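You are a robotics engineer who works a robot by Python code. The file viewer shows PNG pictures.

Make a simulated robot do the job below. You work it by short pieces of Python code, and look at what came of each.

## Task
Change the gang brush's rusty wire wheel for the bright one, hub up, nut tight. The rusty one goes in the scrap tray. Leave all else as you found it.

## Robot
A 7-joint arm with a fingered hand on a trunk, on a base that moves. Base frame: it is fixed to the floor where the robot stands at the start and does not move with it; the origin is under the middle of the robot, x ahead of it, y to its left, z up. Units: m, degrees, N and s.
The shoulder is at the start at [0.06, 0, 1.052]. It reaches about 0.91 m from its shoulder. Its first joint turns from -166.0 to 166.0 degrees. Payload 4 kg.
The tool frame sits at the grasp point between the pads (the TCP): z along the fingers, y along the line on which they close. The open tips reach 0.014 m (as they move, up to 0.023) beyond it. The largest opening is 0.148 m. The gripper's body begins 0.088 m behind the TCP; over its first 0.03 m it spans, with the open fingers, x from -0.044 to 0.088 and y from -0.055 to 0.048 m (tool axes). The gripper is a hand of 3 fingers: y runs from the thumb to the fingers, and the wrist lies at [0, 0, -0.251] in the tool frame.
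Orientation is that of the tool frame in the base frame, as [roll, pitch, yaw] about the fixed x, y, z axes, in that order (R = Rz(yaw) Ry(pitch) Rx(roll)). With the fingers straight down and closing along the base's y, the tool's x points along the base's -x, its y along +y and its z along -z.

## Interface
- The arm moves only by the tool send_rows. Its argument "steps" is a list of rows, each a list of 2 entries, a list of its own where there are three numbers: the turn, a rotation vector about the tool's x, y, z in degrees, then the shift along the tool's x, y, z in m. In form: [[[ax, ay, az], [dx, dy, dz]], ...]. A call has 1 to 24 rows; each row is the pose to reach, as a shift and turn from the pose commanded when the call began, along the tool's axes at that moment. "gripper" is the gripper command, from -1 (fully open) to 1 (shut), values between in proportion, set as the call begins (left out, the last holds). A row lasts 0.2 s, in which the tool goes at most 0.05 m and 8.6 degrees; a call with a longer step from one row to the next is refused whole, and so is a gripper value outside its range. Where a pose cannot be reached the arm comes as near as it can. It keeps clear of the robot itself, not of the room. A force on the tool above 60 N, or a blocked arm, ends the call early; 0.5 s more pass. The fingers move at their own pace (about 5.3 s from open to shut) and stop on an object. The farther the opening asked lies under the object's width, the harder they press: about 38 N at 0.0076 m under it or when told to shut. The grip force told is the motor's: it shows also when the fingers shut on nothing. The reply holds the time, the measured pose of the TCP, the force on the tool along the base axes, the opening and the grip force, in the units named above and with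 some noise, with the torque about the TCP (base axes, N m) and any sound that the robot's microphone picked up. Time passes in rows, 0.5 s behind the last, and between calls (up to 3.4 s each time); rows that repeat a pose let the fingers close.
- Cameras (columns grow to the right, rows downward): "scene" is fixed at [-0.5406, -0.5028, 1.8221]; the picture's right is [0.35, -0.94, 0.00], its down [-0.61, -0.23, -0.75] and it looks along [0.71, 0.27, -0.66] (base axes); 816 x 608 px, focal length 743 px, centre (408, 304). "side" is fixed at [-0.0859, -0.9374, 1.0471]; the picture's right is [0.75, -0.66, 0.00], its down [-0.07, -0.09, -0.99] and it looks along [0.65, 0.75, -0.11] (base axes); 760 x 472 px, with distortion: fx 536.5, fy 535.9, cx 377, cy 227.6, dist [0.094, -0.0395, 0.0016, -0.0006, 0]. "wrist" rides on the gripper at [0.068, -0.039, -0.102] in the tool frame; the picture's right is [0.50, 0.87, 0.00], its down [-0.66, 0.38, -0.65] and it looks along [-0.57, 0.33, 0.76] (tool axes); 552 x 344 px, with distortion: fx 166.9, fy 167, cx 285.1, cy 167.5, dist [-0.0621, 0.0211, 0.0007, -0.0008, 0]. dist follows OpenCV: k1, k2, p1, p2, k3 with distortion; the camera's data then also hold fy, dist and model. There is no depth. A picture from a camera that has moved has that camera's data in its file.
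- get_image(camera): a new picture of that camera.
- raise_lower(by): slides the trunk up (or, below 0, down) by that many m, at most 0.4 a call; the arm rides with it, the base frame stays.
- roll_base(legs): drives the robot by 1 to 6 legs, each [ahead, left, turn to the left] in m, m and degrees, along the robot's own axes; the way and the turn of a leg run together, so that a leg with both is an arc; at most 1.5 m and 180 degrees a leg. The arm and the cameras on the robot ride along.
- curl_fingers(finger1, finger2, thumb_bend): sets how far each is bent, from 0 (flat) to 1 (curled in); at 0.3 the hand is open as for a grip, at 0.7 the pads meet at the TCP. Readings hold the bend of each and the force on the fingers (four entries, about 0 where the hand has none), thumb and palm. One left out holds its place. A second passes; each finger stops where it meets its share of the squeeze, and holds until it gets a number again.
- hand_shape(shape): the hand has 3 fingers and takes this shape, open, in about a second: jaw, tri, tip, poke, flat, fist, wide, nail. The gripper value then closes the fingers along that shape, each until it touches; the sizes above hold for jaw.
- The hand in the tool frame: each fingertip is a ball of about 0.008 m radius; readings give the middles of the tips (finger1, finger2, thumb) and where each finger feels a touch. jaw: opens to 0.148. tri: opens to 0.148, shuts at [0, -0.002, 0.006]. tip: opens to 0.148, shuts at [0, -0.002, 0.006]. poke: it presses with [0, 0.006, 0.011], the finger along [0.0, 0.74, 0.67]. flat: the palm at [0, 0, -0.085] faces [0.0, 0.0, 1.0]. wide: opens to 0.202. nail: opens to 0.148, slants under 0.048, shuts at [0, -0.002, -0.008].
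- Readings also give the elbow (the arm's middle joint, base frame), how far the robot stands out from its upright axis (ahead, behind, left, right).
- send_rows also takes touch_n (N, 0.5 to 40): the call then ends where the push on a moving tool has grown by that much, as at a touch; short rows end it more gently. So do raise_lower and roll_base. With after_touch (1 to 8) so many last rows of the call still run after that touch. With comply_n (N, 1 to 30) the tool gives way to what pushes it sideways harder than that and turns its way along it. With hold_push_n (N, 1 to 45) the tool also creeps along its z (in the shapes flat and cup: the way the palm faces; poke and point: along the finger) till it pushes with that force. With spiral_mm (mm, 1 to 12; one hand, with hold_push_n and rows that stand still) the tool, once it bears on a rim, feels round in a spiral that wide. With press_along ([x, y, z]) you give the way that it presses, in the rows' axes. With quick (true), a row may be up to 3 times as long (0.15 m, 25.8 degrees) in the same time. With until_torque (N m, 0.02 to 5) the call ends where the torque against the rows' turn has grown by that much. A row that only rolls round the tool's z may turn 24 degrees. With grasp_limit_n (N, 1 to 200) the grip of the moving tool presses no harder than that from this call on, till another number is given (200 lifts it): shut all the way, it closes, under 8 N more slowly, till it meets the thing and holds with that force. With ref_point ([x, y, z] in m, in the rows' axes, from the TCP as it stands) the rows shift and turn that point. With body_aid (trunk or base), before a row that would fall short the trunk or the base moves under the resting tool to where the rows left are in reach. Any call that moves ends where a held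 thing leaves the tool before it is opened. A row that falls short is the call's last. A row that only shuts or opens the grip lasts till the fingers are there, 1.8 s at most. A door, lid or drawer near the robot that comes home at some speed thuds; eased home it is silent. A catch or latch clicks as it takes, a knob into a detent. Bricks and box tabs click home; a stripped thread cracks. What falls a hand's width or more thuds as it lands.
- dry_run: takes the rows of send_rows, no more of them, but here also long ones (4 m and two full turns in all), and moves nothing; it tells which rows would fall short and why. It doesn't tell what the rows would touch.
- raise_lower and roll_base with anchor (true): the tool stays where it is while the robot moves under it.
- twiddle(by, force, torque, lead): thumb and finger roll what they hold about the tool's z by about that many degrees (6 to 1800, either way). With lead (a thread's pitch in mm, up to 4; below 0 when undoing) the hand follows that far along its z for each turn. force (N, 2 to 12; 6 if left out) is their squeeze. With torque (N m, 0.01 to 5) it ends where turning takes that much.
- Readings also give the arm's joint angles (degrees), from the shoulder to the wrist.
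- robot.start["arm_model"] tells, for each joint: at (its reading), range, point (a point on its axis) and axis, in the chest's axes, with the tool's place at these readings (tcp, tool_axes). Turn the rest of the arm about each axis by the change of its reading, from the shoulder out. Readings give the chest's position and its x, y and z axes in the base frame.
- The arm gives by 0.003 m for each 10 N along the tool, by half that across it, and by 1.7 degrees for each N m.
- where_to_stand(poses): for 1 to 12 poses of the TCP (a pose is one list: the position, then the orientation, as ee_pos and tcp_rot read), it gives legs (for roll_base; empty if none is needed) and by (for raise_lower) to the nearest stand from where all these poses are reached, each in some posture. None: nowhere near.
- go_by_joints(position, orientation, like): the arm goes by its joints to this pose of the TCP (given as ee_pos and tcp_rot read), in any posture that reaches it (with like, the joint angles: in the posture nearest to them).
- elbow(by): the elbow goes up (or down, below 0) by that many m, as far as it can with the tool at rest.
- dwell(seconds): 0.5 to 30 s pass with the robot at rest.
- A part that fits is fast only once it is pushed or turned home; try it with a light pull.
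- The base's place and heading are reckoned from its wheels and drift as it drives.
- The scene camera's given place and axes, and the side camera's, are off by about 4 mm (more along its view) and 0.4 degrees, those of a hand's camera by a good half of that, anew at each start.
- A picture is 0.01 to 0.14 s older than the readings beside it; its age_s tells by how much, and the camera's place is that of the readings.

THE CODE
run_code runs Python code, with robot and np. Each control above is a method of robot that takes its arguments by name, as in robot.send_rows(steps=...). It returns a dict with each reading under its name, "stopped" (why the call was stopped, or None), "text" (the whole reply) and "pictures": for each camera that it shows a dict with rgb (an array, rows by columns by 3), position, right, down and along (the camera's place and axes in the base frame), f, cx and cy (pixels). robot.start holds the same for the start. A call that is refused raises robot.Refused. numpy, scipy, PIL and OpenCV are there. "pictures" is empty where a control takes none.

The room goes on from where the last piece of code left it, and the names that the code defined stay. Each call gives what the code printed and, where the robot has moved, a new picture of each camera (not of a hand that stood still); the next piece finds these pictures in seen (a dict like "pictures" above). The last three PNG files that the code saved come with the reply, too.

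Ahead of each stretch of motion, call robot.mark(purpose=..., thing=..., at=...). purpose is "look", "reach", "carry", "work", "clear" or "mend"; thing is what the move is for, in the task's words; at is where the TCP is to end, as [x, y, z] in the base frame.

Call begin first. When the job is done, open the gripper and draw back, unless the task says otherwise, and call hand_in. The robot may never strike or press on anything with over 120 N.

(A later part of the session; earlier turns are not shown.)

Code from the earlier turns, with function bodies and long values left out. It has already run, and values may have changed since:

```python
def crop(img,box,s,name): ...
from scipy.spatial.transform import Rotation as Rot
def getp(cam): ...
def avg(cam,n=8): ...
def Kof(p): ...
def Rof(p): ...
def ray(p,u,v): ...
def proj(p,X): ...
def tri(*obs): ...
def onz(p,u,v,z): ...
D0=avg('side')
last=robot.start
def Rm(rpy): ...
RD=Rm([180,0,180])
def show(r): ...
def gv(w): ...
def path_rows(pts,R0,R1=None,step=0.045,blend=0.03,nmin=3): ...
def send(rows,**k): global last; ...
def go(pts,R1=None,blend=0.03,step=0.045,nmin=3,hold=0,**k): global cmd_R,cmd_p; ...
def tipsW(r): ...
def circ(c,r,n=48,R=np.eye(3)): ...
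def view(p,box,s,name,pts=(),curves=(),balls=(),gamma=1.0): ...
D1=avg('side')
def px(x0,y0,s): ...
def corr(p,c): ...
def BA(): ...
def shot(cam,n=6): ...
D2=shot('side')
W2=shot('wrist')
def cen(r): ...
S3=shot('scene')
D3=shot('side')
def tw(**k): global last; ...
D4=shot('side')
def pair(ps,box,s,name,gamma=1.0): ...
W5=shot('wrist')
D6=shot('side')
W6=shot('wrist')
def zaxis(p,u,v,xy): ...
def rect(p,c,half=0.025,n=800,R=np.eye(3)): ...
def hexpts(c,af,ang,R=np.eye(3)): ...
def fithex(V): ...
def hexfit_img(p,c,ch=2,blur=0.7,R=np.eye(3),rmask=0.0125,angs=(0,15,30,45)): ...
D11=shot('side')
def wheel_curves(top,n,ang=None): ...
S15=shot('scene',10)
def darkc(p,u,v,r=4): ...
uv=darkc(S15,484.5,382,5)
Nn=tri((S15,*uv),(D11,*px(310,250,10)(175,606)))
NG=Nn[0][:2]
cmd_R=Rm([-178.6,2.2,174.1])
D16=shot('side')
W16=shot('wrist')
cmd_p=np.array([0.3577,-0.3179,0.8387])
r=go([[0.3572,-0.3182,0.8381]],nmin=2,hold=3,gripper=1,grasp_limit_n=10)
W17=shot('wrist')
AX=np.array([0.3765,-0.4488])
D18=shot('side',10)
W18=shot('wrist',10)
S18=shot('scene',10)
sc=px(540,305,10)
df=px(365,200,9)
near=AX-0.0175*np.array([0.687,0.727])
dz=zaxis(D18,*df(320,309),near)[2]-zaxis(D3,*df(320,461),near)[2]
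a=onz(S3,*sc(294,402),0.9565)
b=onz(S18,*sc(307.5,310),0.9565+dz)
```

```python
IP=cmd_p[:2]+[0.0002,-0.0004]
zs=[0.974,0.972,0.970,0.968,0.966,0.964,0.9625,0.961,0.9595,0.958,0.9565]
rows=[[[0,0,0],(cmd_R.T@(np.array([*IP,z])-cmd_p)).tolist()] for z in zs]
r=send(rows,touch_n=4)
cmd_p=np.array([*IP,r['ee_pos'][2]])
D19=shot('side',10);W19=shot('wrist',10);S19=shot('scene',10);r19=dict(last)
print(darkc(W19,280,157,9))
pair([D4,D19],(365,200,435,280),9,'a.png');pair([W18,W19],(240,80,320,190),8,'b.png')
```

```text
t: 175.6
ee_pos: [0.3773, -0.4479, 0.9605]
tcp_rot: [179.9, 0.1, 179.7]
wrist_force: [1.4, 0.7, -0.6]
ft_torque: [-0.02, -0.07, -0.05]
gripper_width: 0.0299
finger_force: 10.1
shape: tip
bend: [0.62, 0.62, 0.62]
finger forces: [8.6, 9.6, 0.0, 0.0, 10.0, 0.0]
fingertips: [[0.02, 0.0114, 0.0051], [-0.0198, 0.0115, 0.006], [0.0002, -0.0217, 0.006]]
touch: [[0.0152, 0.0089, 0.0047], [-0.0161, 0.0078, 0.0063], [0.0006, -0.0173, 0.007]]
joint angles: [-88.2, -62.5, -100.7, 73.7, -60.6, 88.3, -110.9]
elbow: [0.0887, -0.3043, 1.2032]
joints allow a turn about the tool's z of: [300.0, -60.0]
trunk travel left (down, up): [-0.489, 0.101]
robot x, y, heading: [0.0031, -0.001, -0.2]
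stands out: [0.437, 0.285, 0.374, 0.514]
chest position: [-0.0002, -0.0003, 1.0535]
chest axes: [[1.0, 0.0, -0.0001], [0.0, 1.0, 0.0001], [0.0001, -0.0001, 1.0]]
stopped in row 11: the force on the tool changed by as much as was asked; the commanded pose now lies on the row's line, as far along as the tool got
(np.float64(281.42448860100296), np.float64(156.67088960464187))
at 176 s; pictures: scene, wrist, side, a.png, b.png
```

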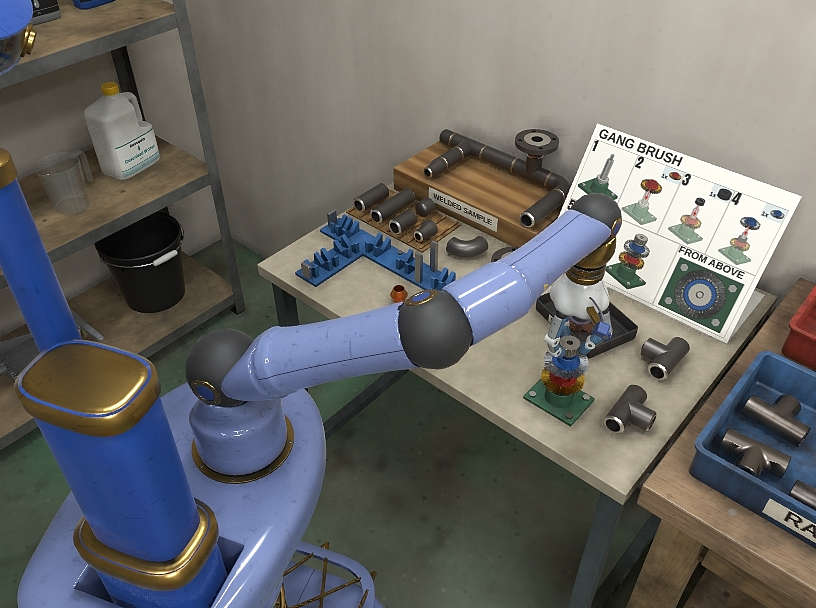

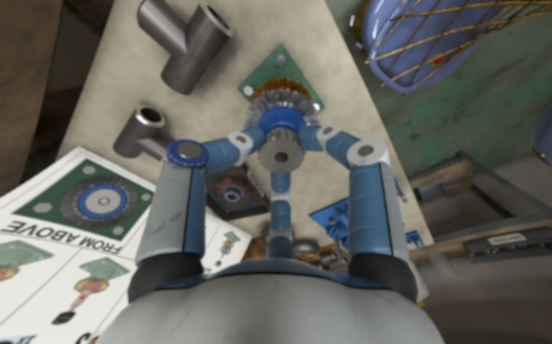

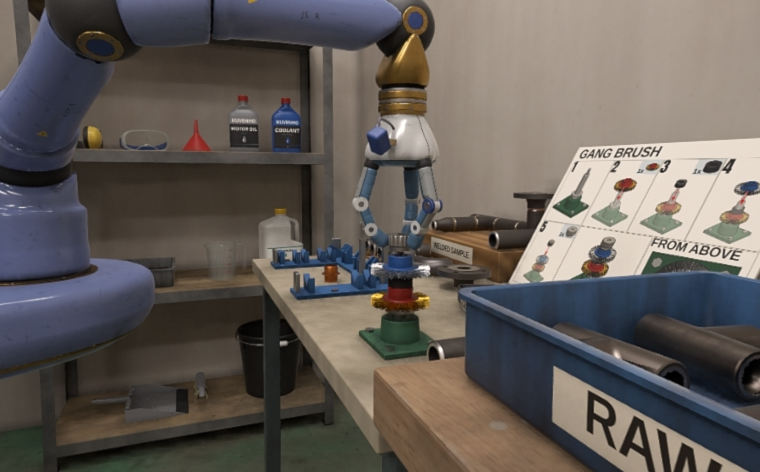

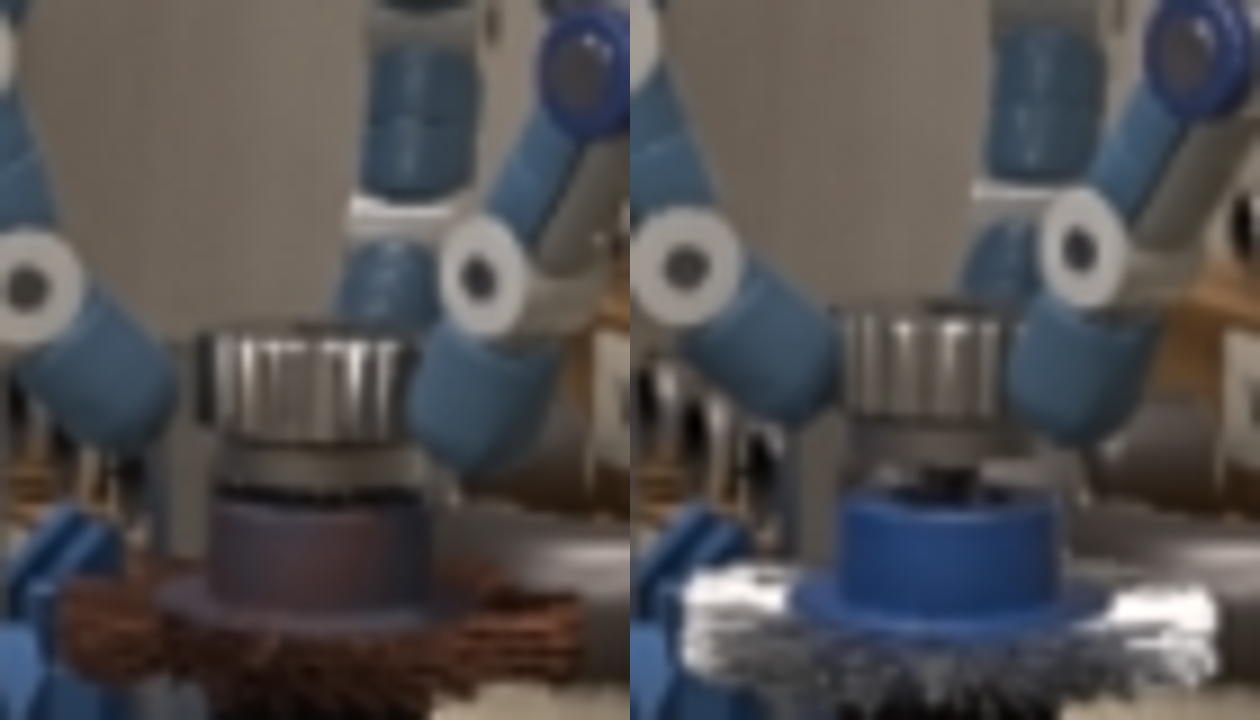

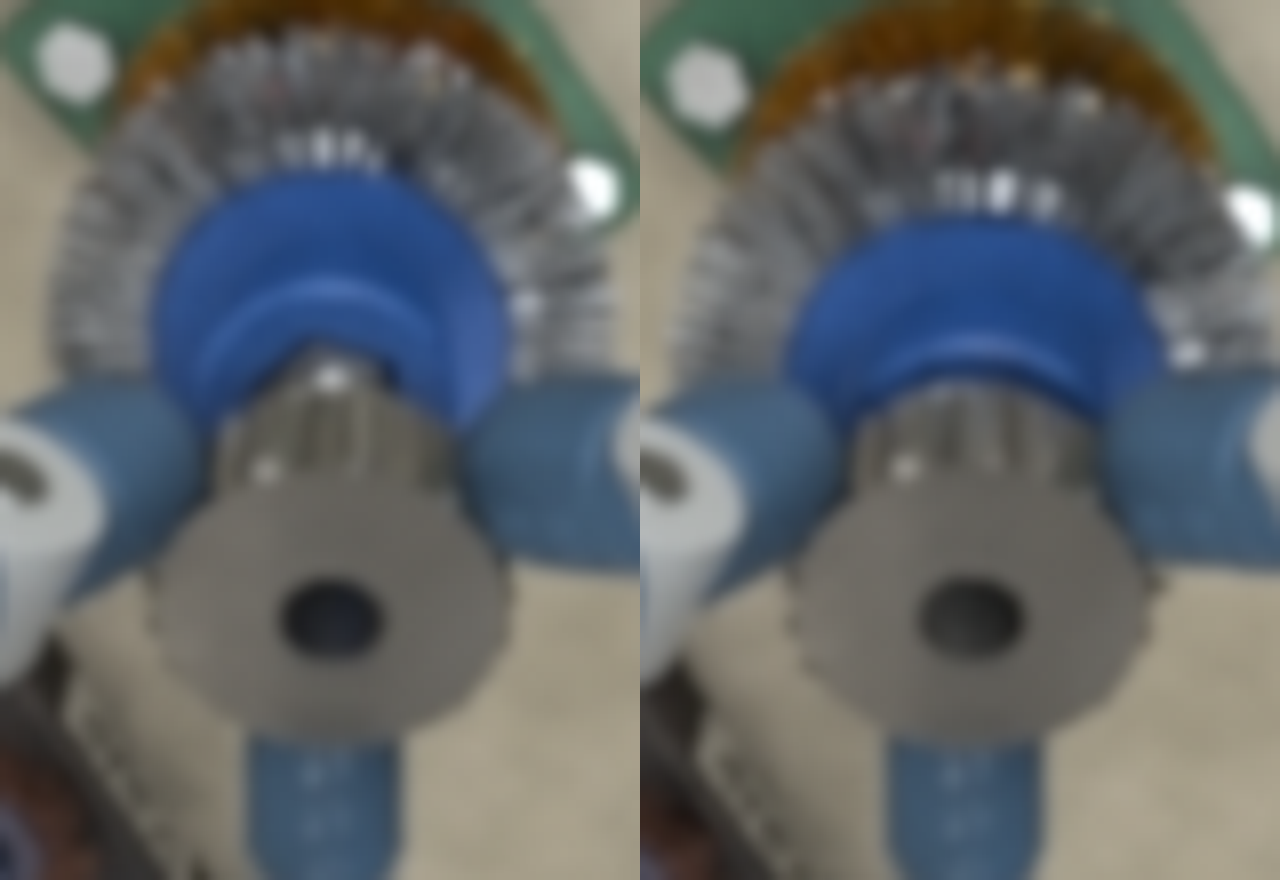

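```python
robot.mark(purpose='work',thing='nut',at=[*IP,0.9545])
r=tw(by=1400,force=10,lead=1.5,torque=0.25)
D20=shot('side',12);W20=shot('wrist',10);S20=shot('scene',10);r20=dict(last)
pair([D2,D20],(365,210,435,280),9,'a.png');pair([W2,W20],(240,80,320,190),8,'b.png')
for D in (D2,D4,D19,D20): print(D['rgb'][240:262,395:405].mean((1,2)).round(0))
```

```text
t: 236.6
ee_pos: [0.3776, -0.448, 0.9532]
tcp_rot: [-179.4, 0.0, -101.1]
wrist_force: [0.0, 0.1, -1.1]
mean force: [0.34, -0.65, -0.56]
ft_torque: [-0.01, 0.01, -0.01]
gripper_width: 0.0396
finger_force: 0.1
shape: tip
bend: [0.59, 0.59, 0.59]
finger forces: [0.0, 0.0, 0.0, 0.0, 0.1, 0.0]
fingertips: [[0.0245, 0.0143, 0.0059], [-0.0234, 0.0143, 0.0058], [-0.0013, -0.0279, 0.0054]]
joint angles: [-96.9, -46.7, -130.6, 75.5, -35.0, 72.8, 157.9]
elbow: [0.1175, -0.2578, 1.2668]
trunk travel left (down, up): [-0.489, 0.101]
robot x, y, heading: [0.0031, -0.001, -0.2]
stands out: [0.446, 0.285, 0.374, 0.549]
chest position: [-0.0003, -0.0003, 1.0536]
chest axes: [[1.0, 0.0, 0.0], [0.0, 1.0, 0.0001], [0.0, -0.0001, 1.0]]
fingers rolled: 1360.0
strokes: 8
[116. 151. 114.  99.  95.  89.  82.  76.  73.  72.  68.  41.  52.  65.
  66.  64.  49.  68.  61.  59.  59.  58.]
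[104. 102.  98.  92.  87.  84.  81.  79.  74.  43.  59.  71.  72.  69.
  44.  22.  40.  67.  60.  58.  58.  58.]
[90. 86. 83. 81. 81. 78. 59. 56. 71. 73. 72. 69. 49. 42. 32. 34. 59. 91.
 73. 69. 70. 70.]
[152. 146. 133. 115. 102.  94.  78.  62.  61.  60.  54.  48.  46.  45.
  44.  43.  44.  50.  45.  45.  46.  47.]
at 237 s; pictures: scene, wrist, side, a.png, b.png
```

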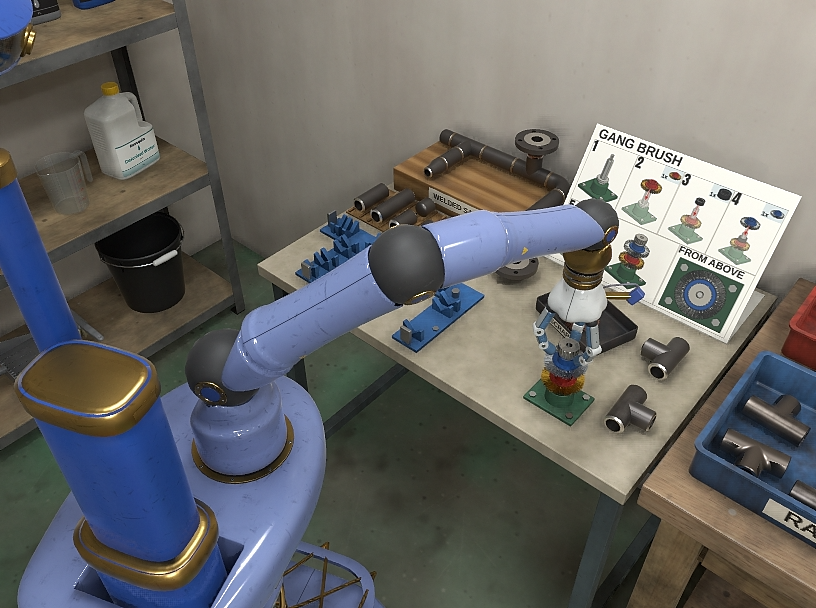

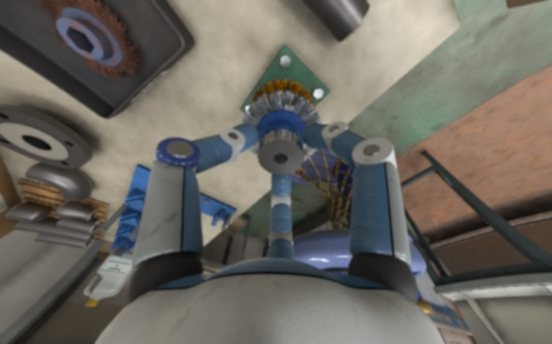

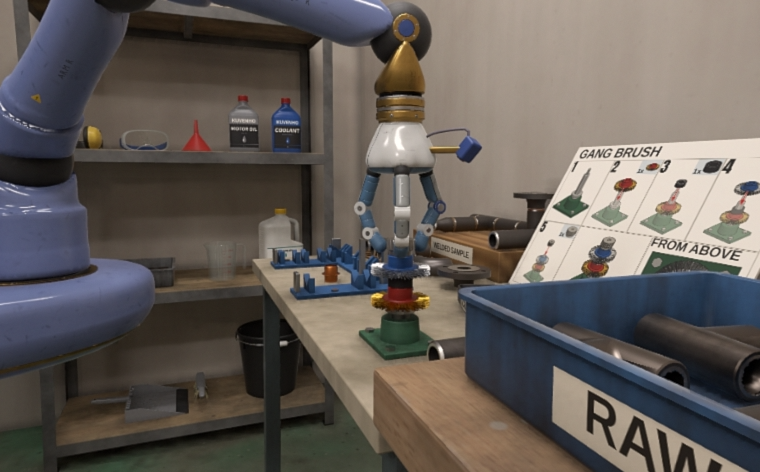

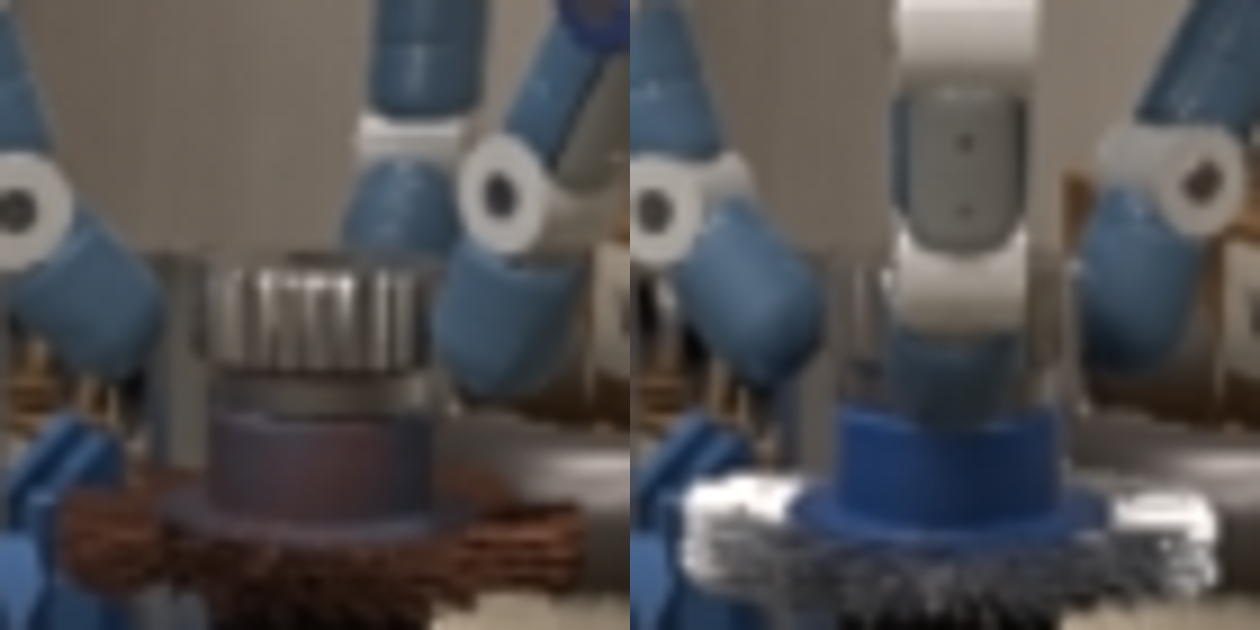

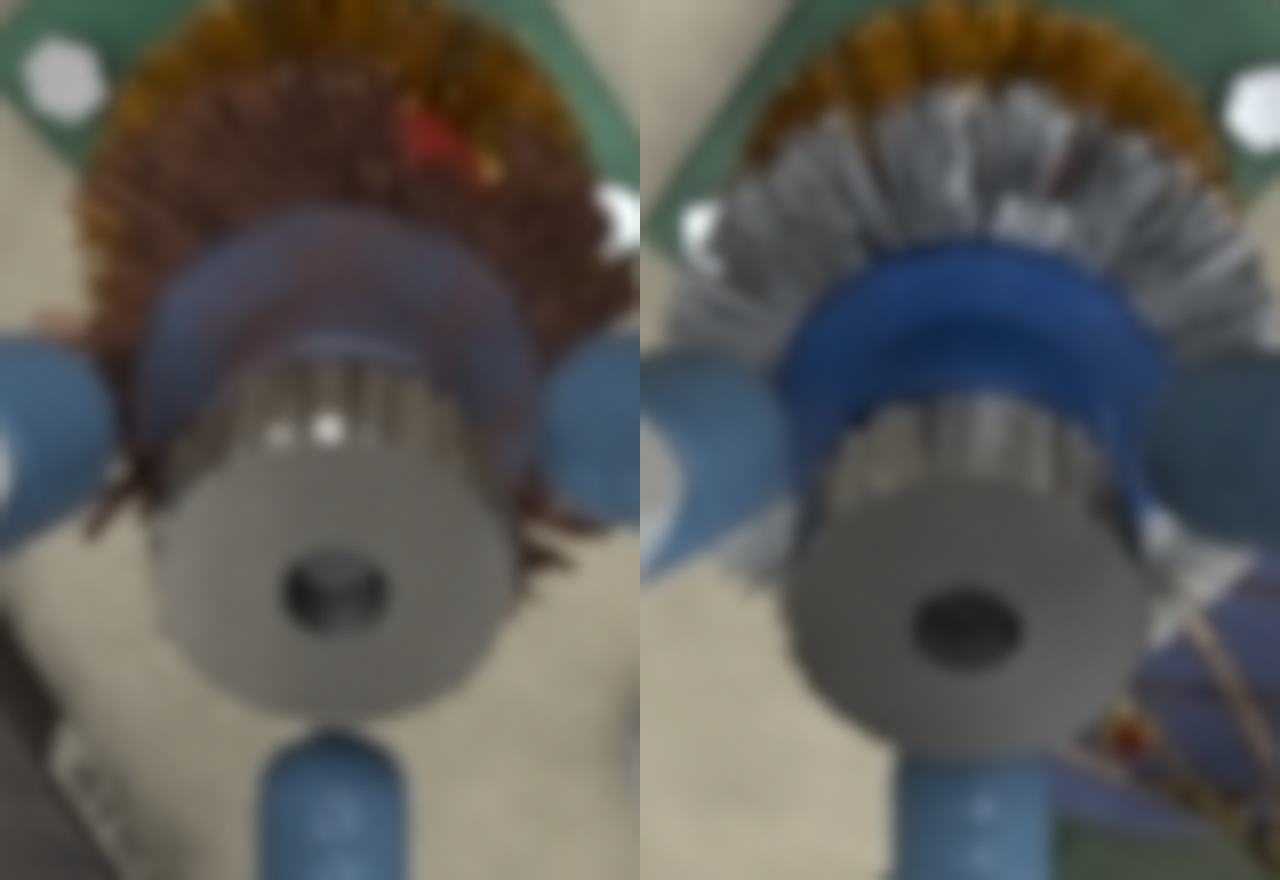

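```python
Rn=Rm(last['tcp_rot']);pn=np.array([0.3770,-0.4484,0.9537])
n=16;rows=[];yaw0=last['tcp_rot'][2]
# turn back in two-part form: roll about z with a small levelling
Rlev=Rm([180,0,yaw0]);lev=Rot.from_matrix(Rn.T@Rlev).as_rotvec()
for k in range(1,n+1):
    t=k/n;e=3*t*t-2*t**3
    rows.append([[0,0,-240*e],[0,0,0]])
print(robot.dry_run(steps=rows)['text'])
robot.mark(purpose='work',thing='nut',at=[0.377,-0.4484,0.9535])
r=send(rows,gripper=gv(0.044))
r=send([[[0,0,0],[0,0,0]]]*2,gripper=1,grasp_limit_n=25);print(cen(r))
assert abs(r['wrist_force'][0])<8 and abs(r['wrist_force'][1])<8
rows=[[[0,0,a],[0,0,0.0015*a/360]] for a in np.cumsum([4]+[7.5]*23).tolist()]
r=send(rows,until_torque=0.5)
D21=shot('side',12);W21=shot('wrist',10);r21=dict(last)
pair([D2,D21],(365,210,435,280),9,'a.png');pair([W20,W21],(240,80,320,190),8,'b.png')
```

```text
every row is in reach
fingertips at the last pose, as now bent (base frame): [[0.368, -0.422, 0.947], [0.404, -0.453, 0.947], [0.358, -0.469, 0.947]]
t: 240.1
ee_pos: [0.3773, -0.448, 0.9536]
tcp_rot: [179.4, 0.2, 138.7]
wrist_force: [0.0, 0.3, -0.2]
ft_torque: [0.03, -0.01, -0.04]
gripper_width: 0.0432
finger_force: 0.1
shape: tip
bend: [0.58, 0.58, 0.59]
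finger forces: [0.0, 0.0, 0.1, 0.0, 0.0, 0.0]
fingertips: [[0.0253, 0.015, 0.0058], [-0.0265, 0.0149, 0.0058], [-0.0005, -0.0305, 0.0063]]
joint angles: [-86.9, -67.1, -95.0, 75.0, -66.2, 90.8, -67.6]
elbow: [0.08, -0.3137, 1.1811]
joints allow a turn about the tool's z of: [260.0, -100.0]
trunk travel left (down, up): [-0.489, 0.101]
robot x, y, heading: [0.0031, -0.001, -0.2]
stands out: [0.445, 0.285, 0.375, 0.507]
chest position: [-0.0004, -0.0002, 1.0536]
chest axes: [[1.0, 0.0, 0.0001], [0.0, 1.0, 0.0], [-0.0001, 0.0, 1.0]]
t: 241.5
ee_pos: [0.3774, -0.4485, 0.9532]
tcp_rot: [179.6, 0.3, 138.6]
wrist_force: [-0.4, -0.5, -0.6]
mean force: [-0.07, -0.54, 0.16]
ft_torque: [0.01, 0.04, -0.01]
gripper_width: 0.029
finger_force: 17.0
shape: tip
bend: [0.63, 0.62, 0.62]
finger forces: [15.2, 16.3, 0.1, 0.1, 17.2, 0.1]
fingertips: [[0.019, 0.0108, 0.0056], [-0.0192, 0.0118, 0.0062], [-0.0001, -0.0217, 0.0064]]
touch: [[0.0144, 0.0087, 0.0056], [-0.0155, 0.0088, 0.0051], [-0.0002, -0.0185, 0.0063]]
joint angles: [-86.9, -67.1, -95.1, 75.0, -66.2, 90.8, -67.5]
elbow: [0.08, -0.3137, 1.1811]
joints allow a turn about the tool's z of: [260.0, -100.0]
trunk travel left (down, up): [-0.489, 0.101]
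robot x, y, heading: [0.0031, -0.001, -0.2]
stands out: [0.44, 0.285, 0.374, 0.504]
chest position: [-0.0003, -0.0005, 1.0536]
chest axes: [[1.0, -0.0001, 0.0], [0.0001, 1.0, 0.0003], [0.0, -0.0003, 1.0]]
(array([-0.0004,  0.0003]), np.float64(0.022033083250170934))
t: 246.2
ee_pos: [0.3801, -0.446, 0.9516]
tcp_rot: [179.9, 0.0, 26.4]
wrist_force: [2.3, 0.8, -0.2]
ft_torque: [-0.12, 0.08, 0.51]
gripper_width: 0.0296
finger_force: 24.6
shape: tip
bend: [0.65, 0.62, 0.62]
finger forces: [23.8, 33.7, 0.0, 0.0, 24.0, 0.0]
fingertips: [[0.0188, 0.0066, 0.0042], [-0.0167, 0.0181, 0.0066], [-0.0003, -0.0212, 0.0047]]
touch: [[0.0133, 0.0047, 0.0037], [-0.0139, 0.0143, 0.0061], [0.0008, -0.0169, 0.0046]]
joint angles: [-89.8, -57.5, -109.4, 75.0, -53.5, 82.3, 40.3]
elbow: [0.0923, -0.292, 1.2245]
joints allow a turn about the tool's z of: [140.0, -220.0]
trunk travel left (down, up): [-0.488, 0.102]
robot x, y, heading: [0.0031, -0.001, -0.2]
stands out: [0.447, 0.285, 0.375, 0.507]
chest position: [-0.0003, 0.0007, 1.053]
chest axes: [[1.0, 0.0001, -0.0003], [-0.0001, 1.0, -0.0001], [0.0003, 0.0001, 1.0]]
stopped in row 17: the torque grew by the amount asked; the commanded pose is now the measured one
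at 246 s; pictures: scene, wrist, side, a.png, b.png
```

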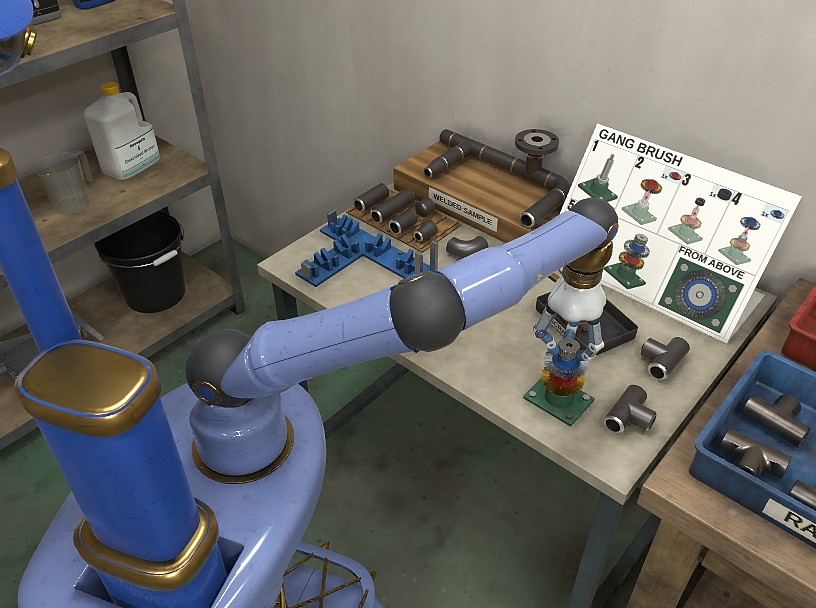

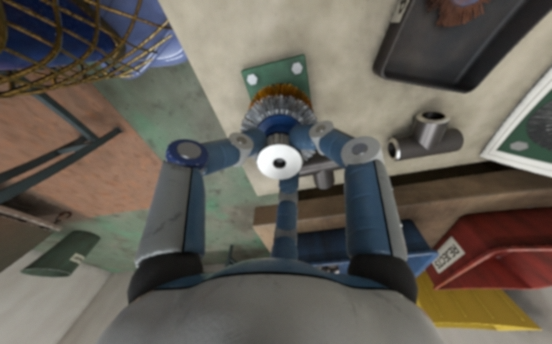

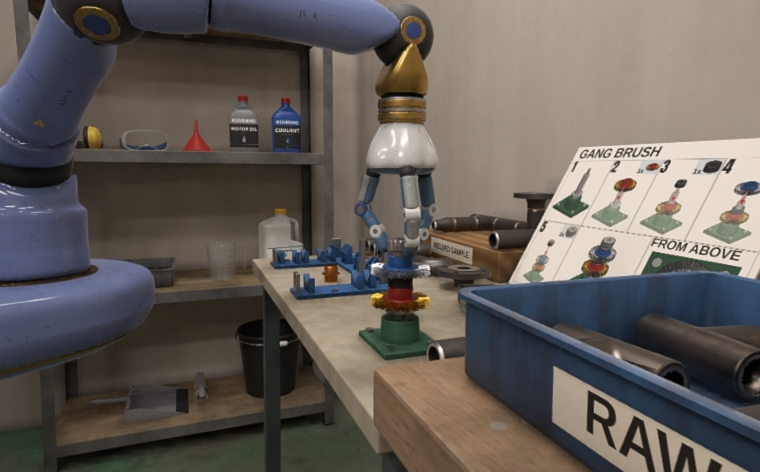

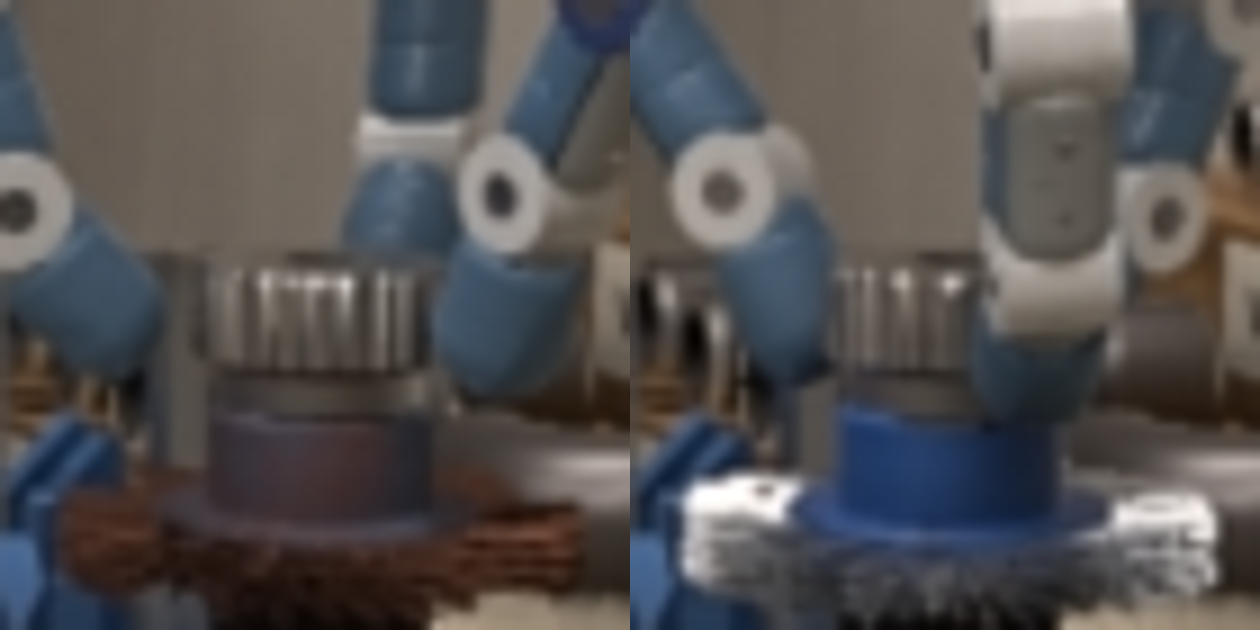

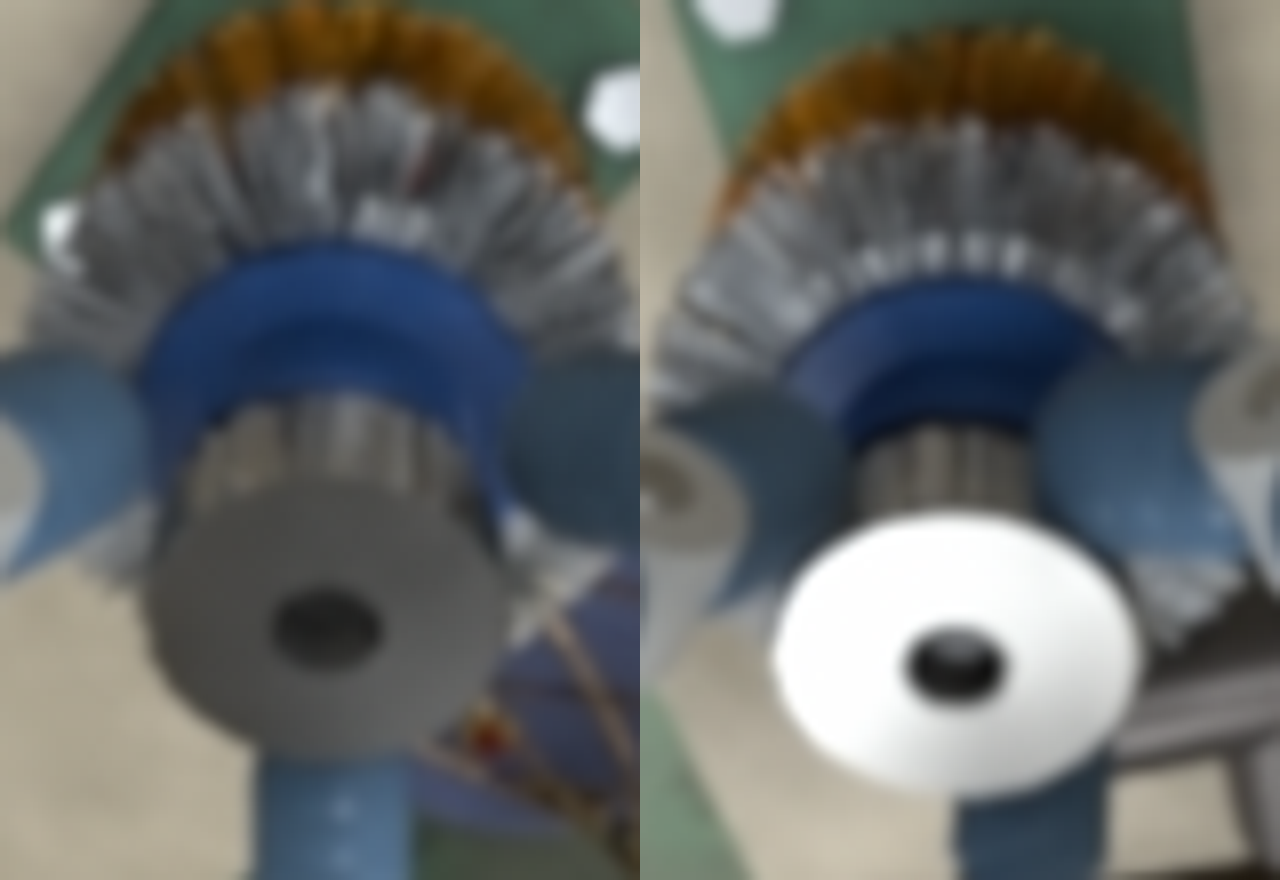

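```python
def dip(D,c0=394,c1=402):
    a=D['rgb'][247:256,c0:c1].mean((1,2));i=int(np.argmin(a[1:-1]))+1
    return (a/a[:2].mean()).round(2), round(247+i+0.5*(a[i-1]-a[i+1])/(a[i-1]-2*a[i]+a[i+1]),2)
for nm,D in dict(D0=D0,D1=D1,D2=D2,D3=D3,D4=D4,D21=D21).items(): print(nm,*dip(D))
pair([D2,D21],(384,234,408,262),26,'a.png',gamma=0.8)
```

```text
D0 [1.02 0.98 0.96 0.9  0.56 0.73 0.87 0.88 0.85] 251.17
D1 [1.02 0.98 0.97 0.9  0.55 0.72 0.87 0.87 0.85] 251.18
D2 [1.02 0.98 0.97 0.9  0.56 0.74 0.88 0.89 0.87] 251.16
D3 [1.02 0.98 0.96 0.89 0.56 0.74 0.9  0.9  0.88] 251.14
D4 [1.02 0.98 0.57 0.79 0.93 0.95 0.9  0.52 0.28] 256.45
D21 [1.01 0.99 0.99 0.94 0.59 0.77 0.91 0.91 0.92] 251.17
at 246 s; pictures: a.png
```

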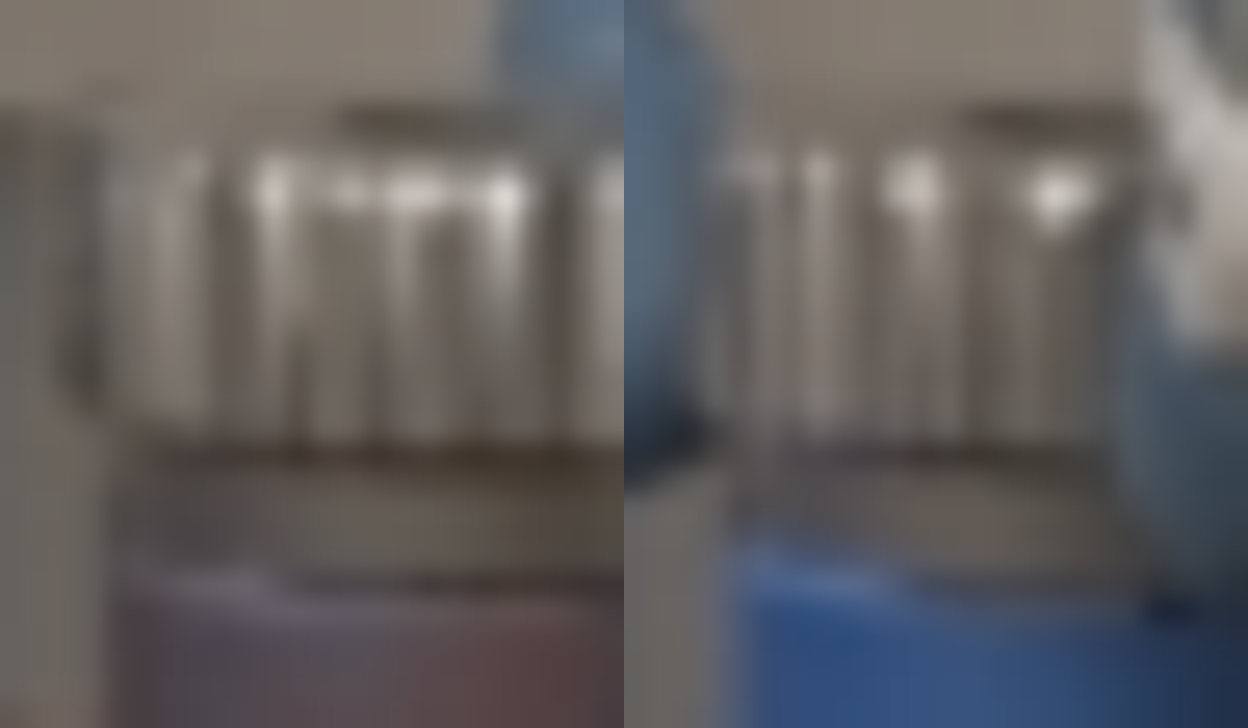

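```python
c,_=cen(last);print(c)
robot.mark(purpose='work',thing='nut',at=last['ee_pos'])
rows=[[[0,0,a],[0,0,0]] for a in np.cumsum([1]+[2]*9).astype(float).tolist()]
r=send(rows,until_torque=0.27,grasp_limit_n=36,ref_point=[float(c[0]),float(c[1]),0])
D22=shot('side',12);W22=shot('wrist',10);r22=dict(last)
print(dip(D22,392,398),dip(D21,392,398),cen(r))
pair([D21,D22],(384,234,408,262),26,'a.png',gamma=0.8);pair([W21,W22],(240,110,320,200),8,'b.png',gamma=0.7)
```

```text
[-0.0027  0.0009]
t: 249.2
ee_pos: [0.372, -0.4391, 0.9541]
tcp_rot: [-179.3, 0.3, 6.5]
wrist_force: [-19.2, 22.7, 4.6]
ft_torque: [0.17, 0.16, 0.15]
gripper_width: 0.0006
finger_force: 35.8
shape: tip
bend: [0.82, 0.75, 0.69]
finger forces: [0.0, 0.0, 0.1, 0.1, 52.3, 0.0]
fingertips: [[-0.0152, -0.001, -0.0083], [-0.0095, -0.0175, -0.0034], [-0.0002, -0.0123, 0.0062]]
touch: [-, -, [-0.0012, -0.012, 0.0035]]
joint angles: [-89.9, -55.3, -112.2, 75.9, -50.0, 81.4, 58.9]
elbow: [0.0955, -0.2857, 1.2323]
joints allow a turn about the tool's z of: [120.0, -240.0]
trunk travel left (down, up): [-0.488, 0.102]
robot x, y, heading: [0.003, -0.0009, -0.2]
stands out: [0.462, 0.285, 0.378, 0.492]
chest position: [-0.0021, 0.0013, 1.0533]
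chest axes: [[1.0, 0.0, 0.0019], [0.0, 1.0, -0.0024], [-0.0019, 0.0024, 1.0]]
(array([1.01, 0.99, 1.01, 0.91, 0.56, 0.76, 0.86, 0.86, 0.94]), np.float64(251.13)) (array([1.01, 0.99, 0.99, 0.89, 0.58, 0.8 , 0.89, 0.89, 0.93]), np.float64(251.09)) (array([-0.0087, -0.008 ]), np.float64(0.00953942072427337))
at 249 s; pictures: scene, wrist, side, a.png, b.png
```

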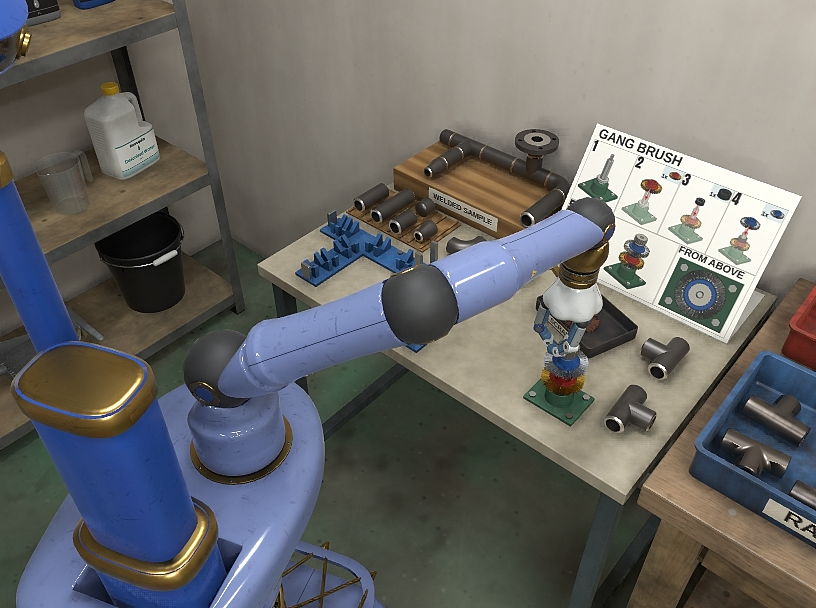

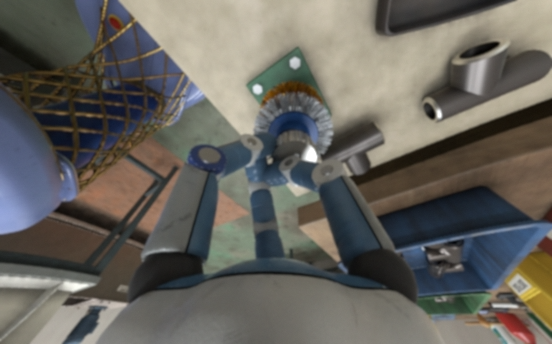

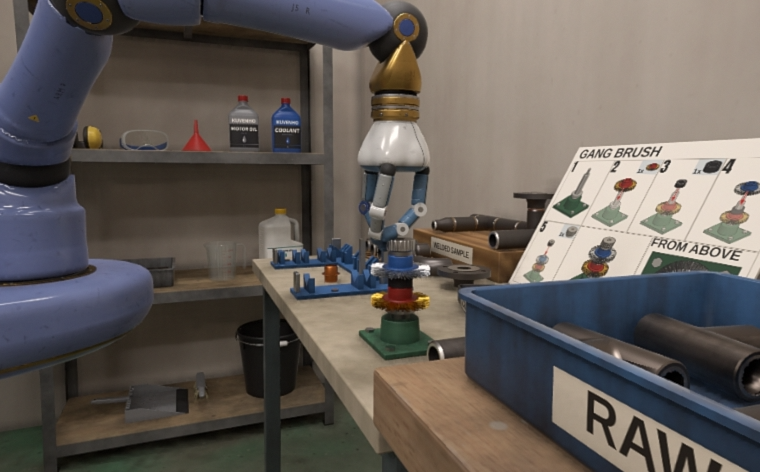

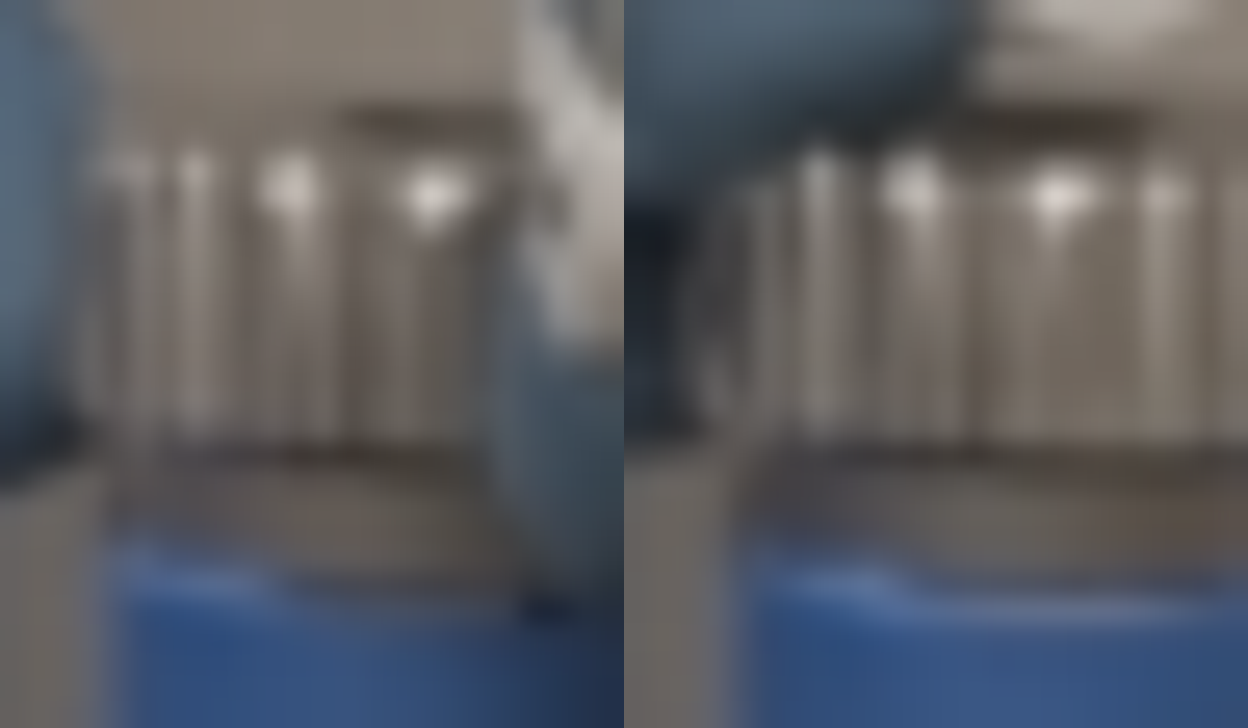

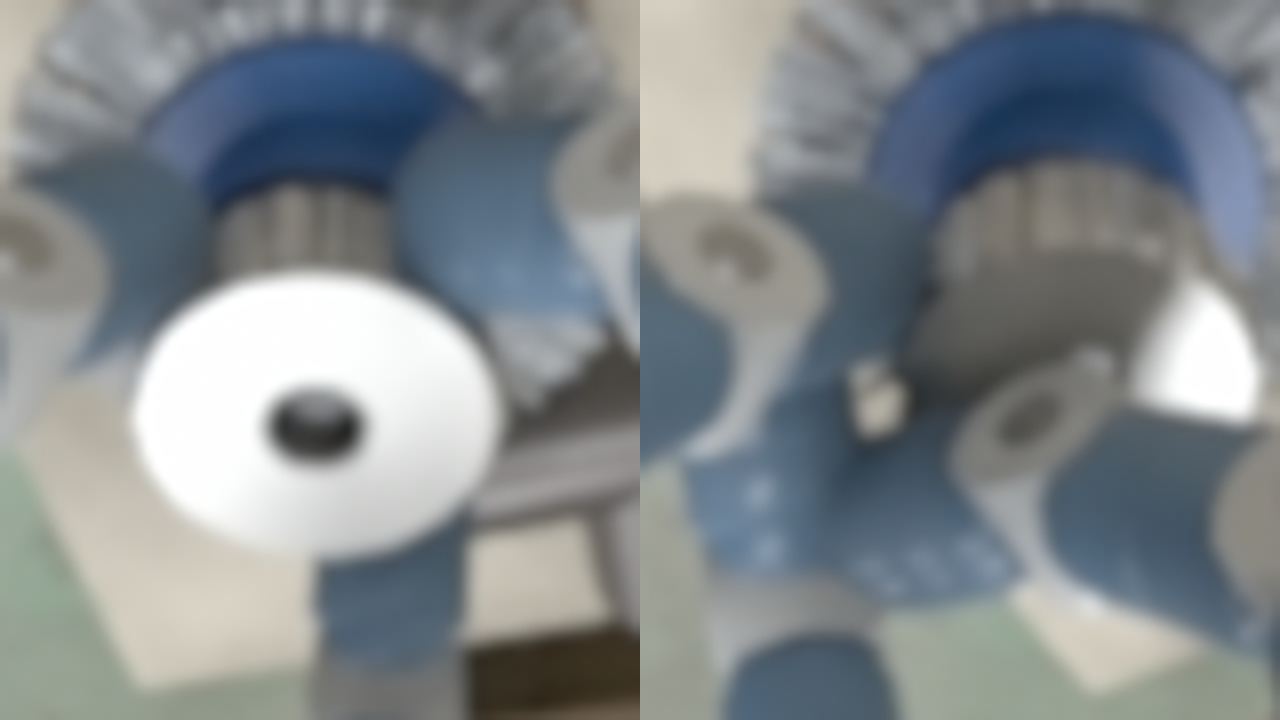

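```python
cmd_R=Rm(last['tcp_rot']);cmd_p=np.array([0.380,-0.447,0.952])
robot.mark(purpose='mend',thing='nut',at=[0.369,-0.436,0.985])
go([[0.369,-0.436,0.954],[0.369,-0.436,0.985]],blend=0.005,step=0.012)
robot.mark(purpose='clear',thing='gang brush',at=[0.27,-0.42,1.11])
go([[0.369,-0.436,1.06],[0.27,-0.42,1.11]],blend=0.06,step=0.014,gripper=-1,grasp_limit_n=200)
D23=shot('side',12);W23=shot('wrist',8);S23=shot('scene',10)
print(dip(D23),dip(D0))
pair([D0,D23],(350,225,450,365),6,'a.png');pair([D21,D23],(384,234,408,262),26,'b.png',gamma=0.8)
view(S23,(440,250,700,450),4,'c.png')
```

```text
t: 250.4
ee_pos: [0.3678, -0.4361, 0.9767]
tcp_rot: [180.0, -0.4, 6.1]
wrist_force: [0.5, 0.3, 0.5]
ft_torque: [0.03, -0.02, 0.03]
gripper_width: 0.0002
finger_force: 33.5
shape: tip
bend: [0.81, 0.76, 0.93]
finger forces: [0.1, 0.0, 0.0, 0.0, 0.0, 0.0]
fingertips: [[-0.0188, 0.0042, -0.0069], [-0.0048, -0.0202, -0.0005], [0.0002, 0.0093, -0.0011]]
joint angles: [-87.9, -52.6, -110.3, 77.2, -48.5, 82.1, 59.0]
elbow: [0.0821, -0.2787, 1.2482]
joints allow a turn about the tool's z of: [130.0, -240.0]
trunk travel left (down, up): [-0.488, 0.102]
robot x, y, heading: [0.0032, -0.0012, -0.2]
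stands out: [0.457, 0.285, 0.375, 0.486]
chest position: [0.0002, -0.0002, 1.0536]
chest axes: [[1.0, -0.0003, 0.0001], [0.0003, 1.0, -0.0002], [-0.0001, 0.0002, 1.0]]
stopped in row 5: the held thing left the tool; the commanded pose is now the measured one
t: 255.1
ee_pos: [0.2695, -0.4188, 1.1083]
tcp_rot: [180.0, -0.4, 6.1]
wrist_force: [-0.7, 0.3, 0.7]
ft_torque: [0.0, -0.04, 0.03]
gripper_width: 0.1477
finger_force: 0.0
shape: tip
bend: [0.3, 0.3, 0.3]
finger forces: [0.0, 0.0, 0.0, 0.0, 0.1, 0.0]
fingertips: [[0.0711, 0.0413, 0.0056], [-0.0718, 0.0407, 0.0058], [-0.0003, -0.0828, 0.0053]]
joint angles: [-69.6, -39.3, -98.9, 77.9, -38.6, 93.6, 48.9]
elbow: [0.0169, -0.2179, 1.3087]
joints allow a turn about the tool's z of: [140.0, -230.0]
trunk travel left (down, up): [-0.488, 0.102]
robot x, y, heading: [0.0031, -0.001, -0.2]
stands out: [0.359, 0.285, 0.374, 0.478]
chest position: [0.0001, -0.0002, 1.0536]
chest axes: [[1.0, 0.0, -0.0001], [0.0, 1.0, 0.0001], [0.0001, -0.0001, 1.0]]
(array([1.01, 0.99, 1.  , 0.96, 0.57, 0.75, 0.91, 0.92, 0.93]), np.float64(251.18)) (array([1.02, 0.98, 0.96, 0.9 , 0.56, 0.73, 0.87, 0.88, 0.85]), np.float64(251.17))
at 255 s; pictures: scene, wrist, side, a.png, b.png, c.png
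```

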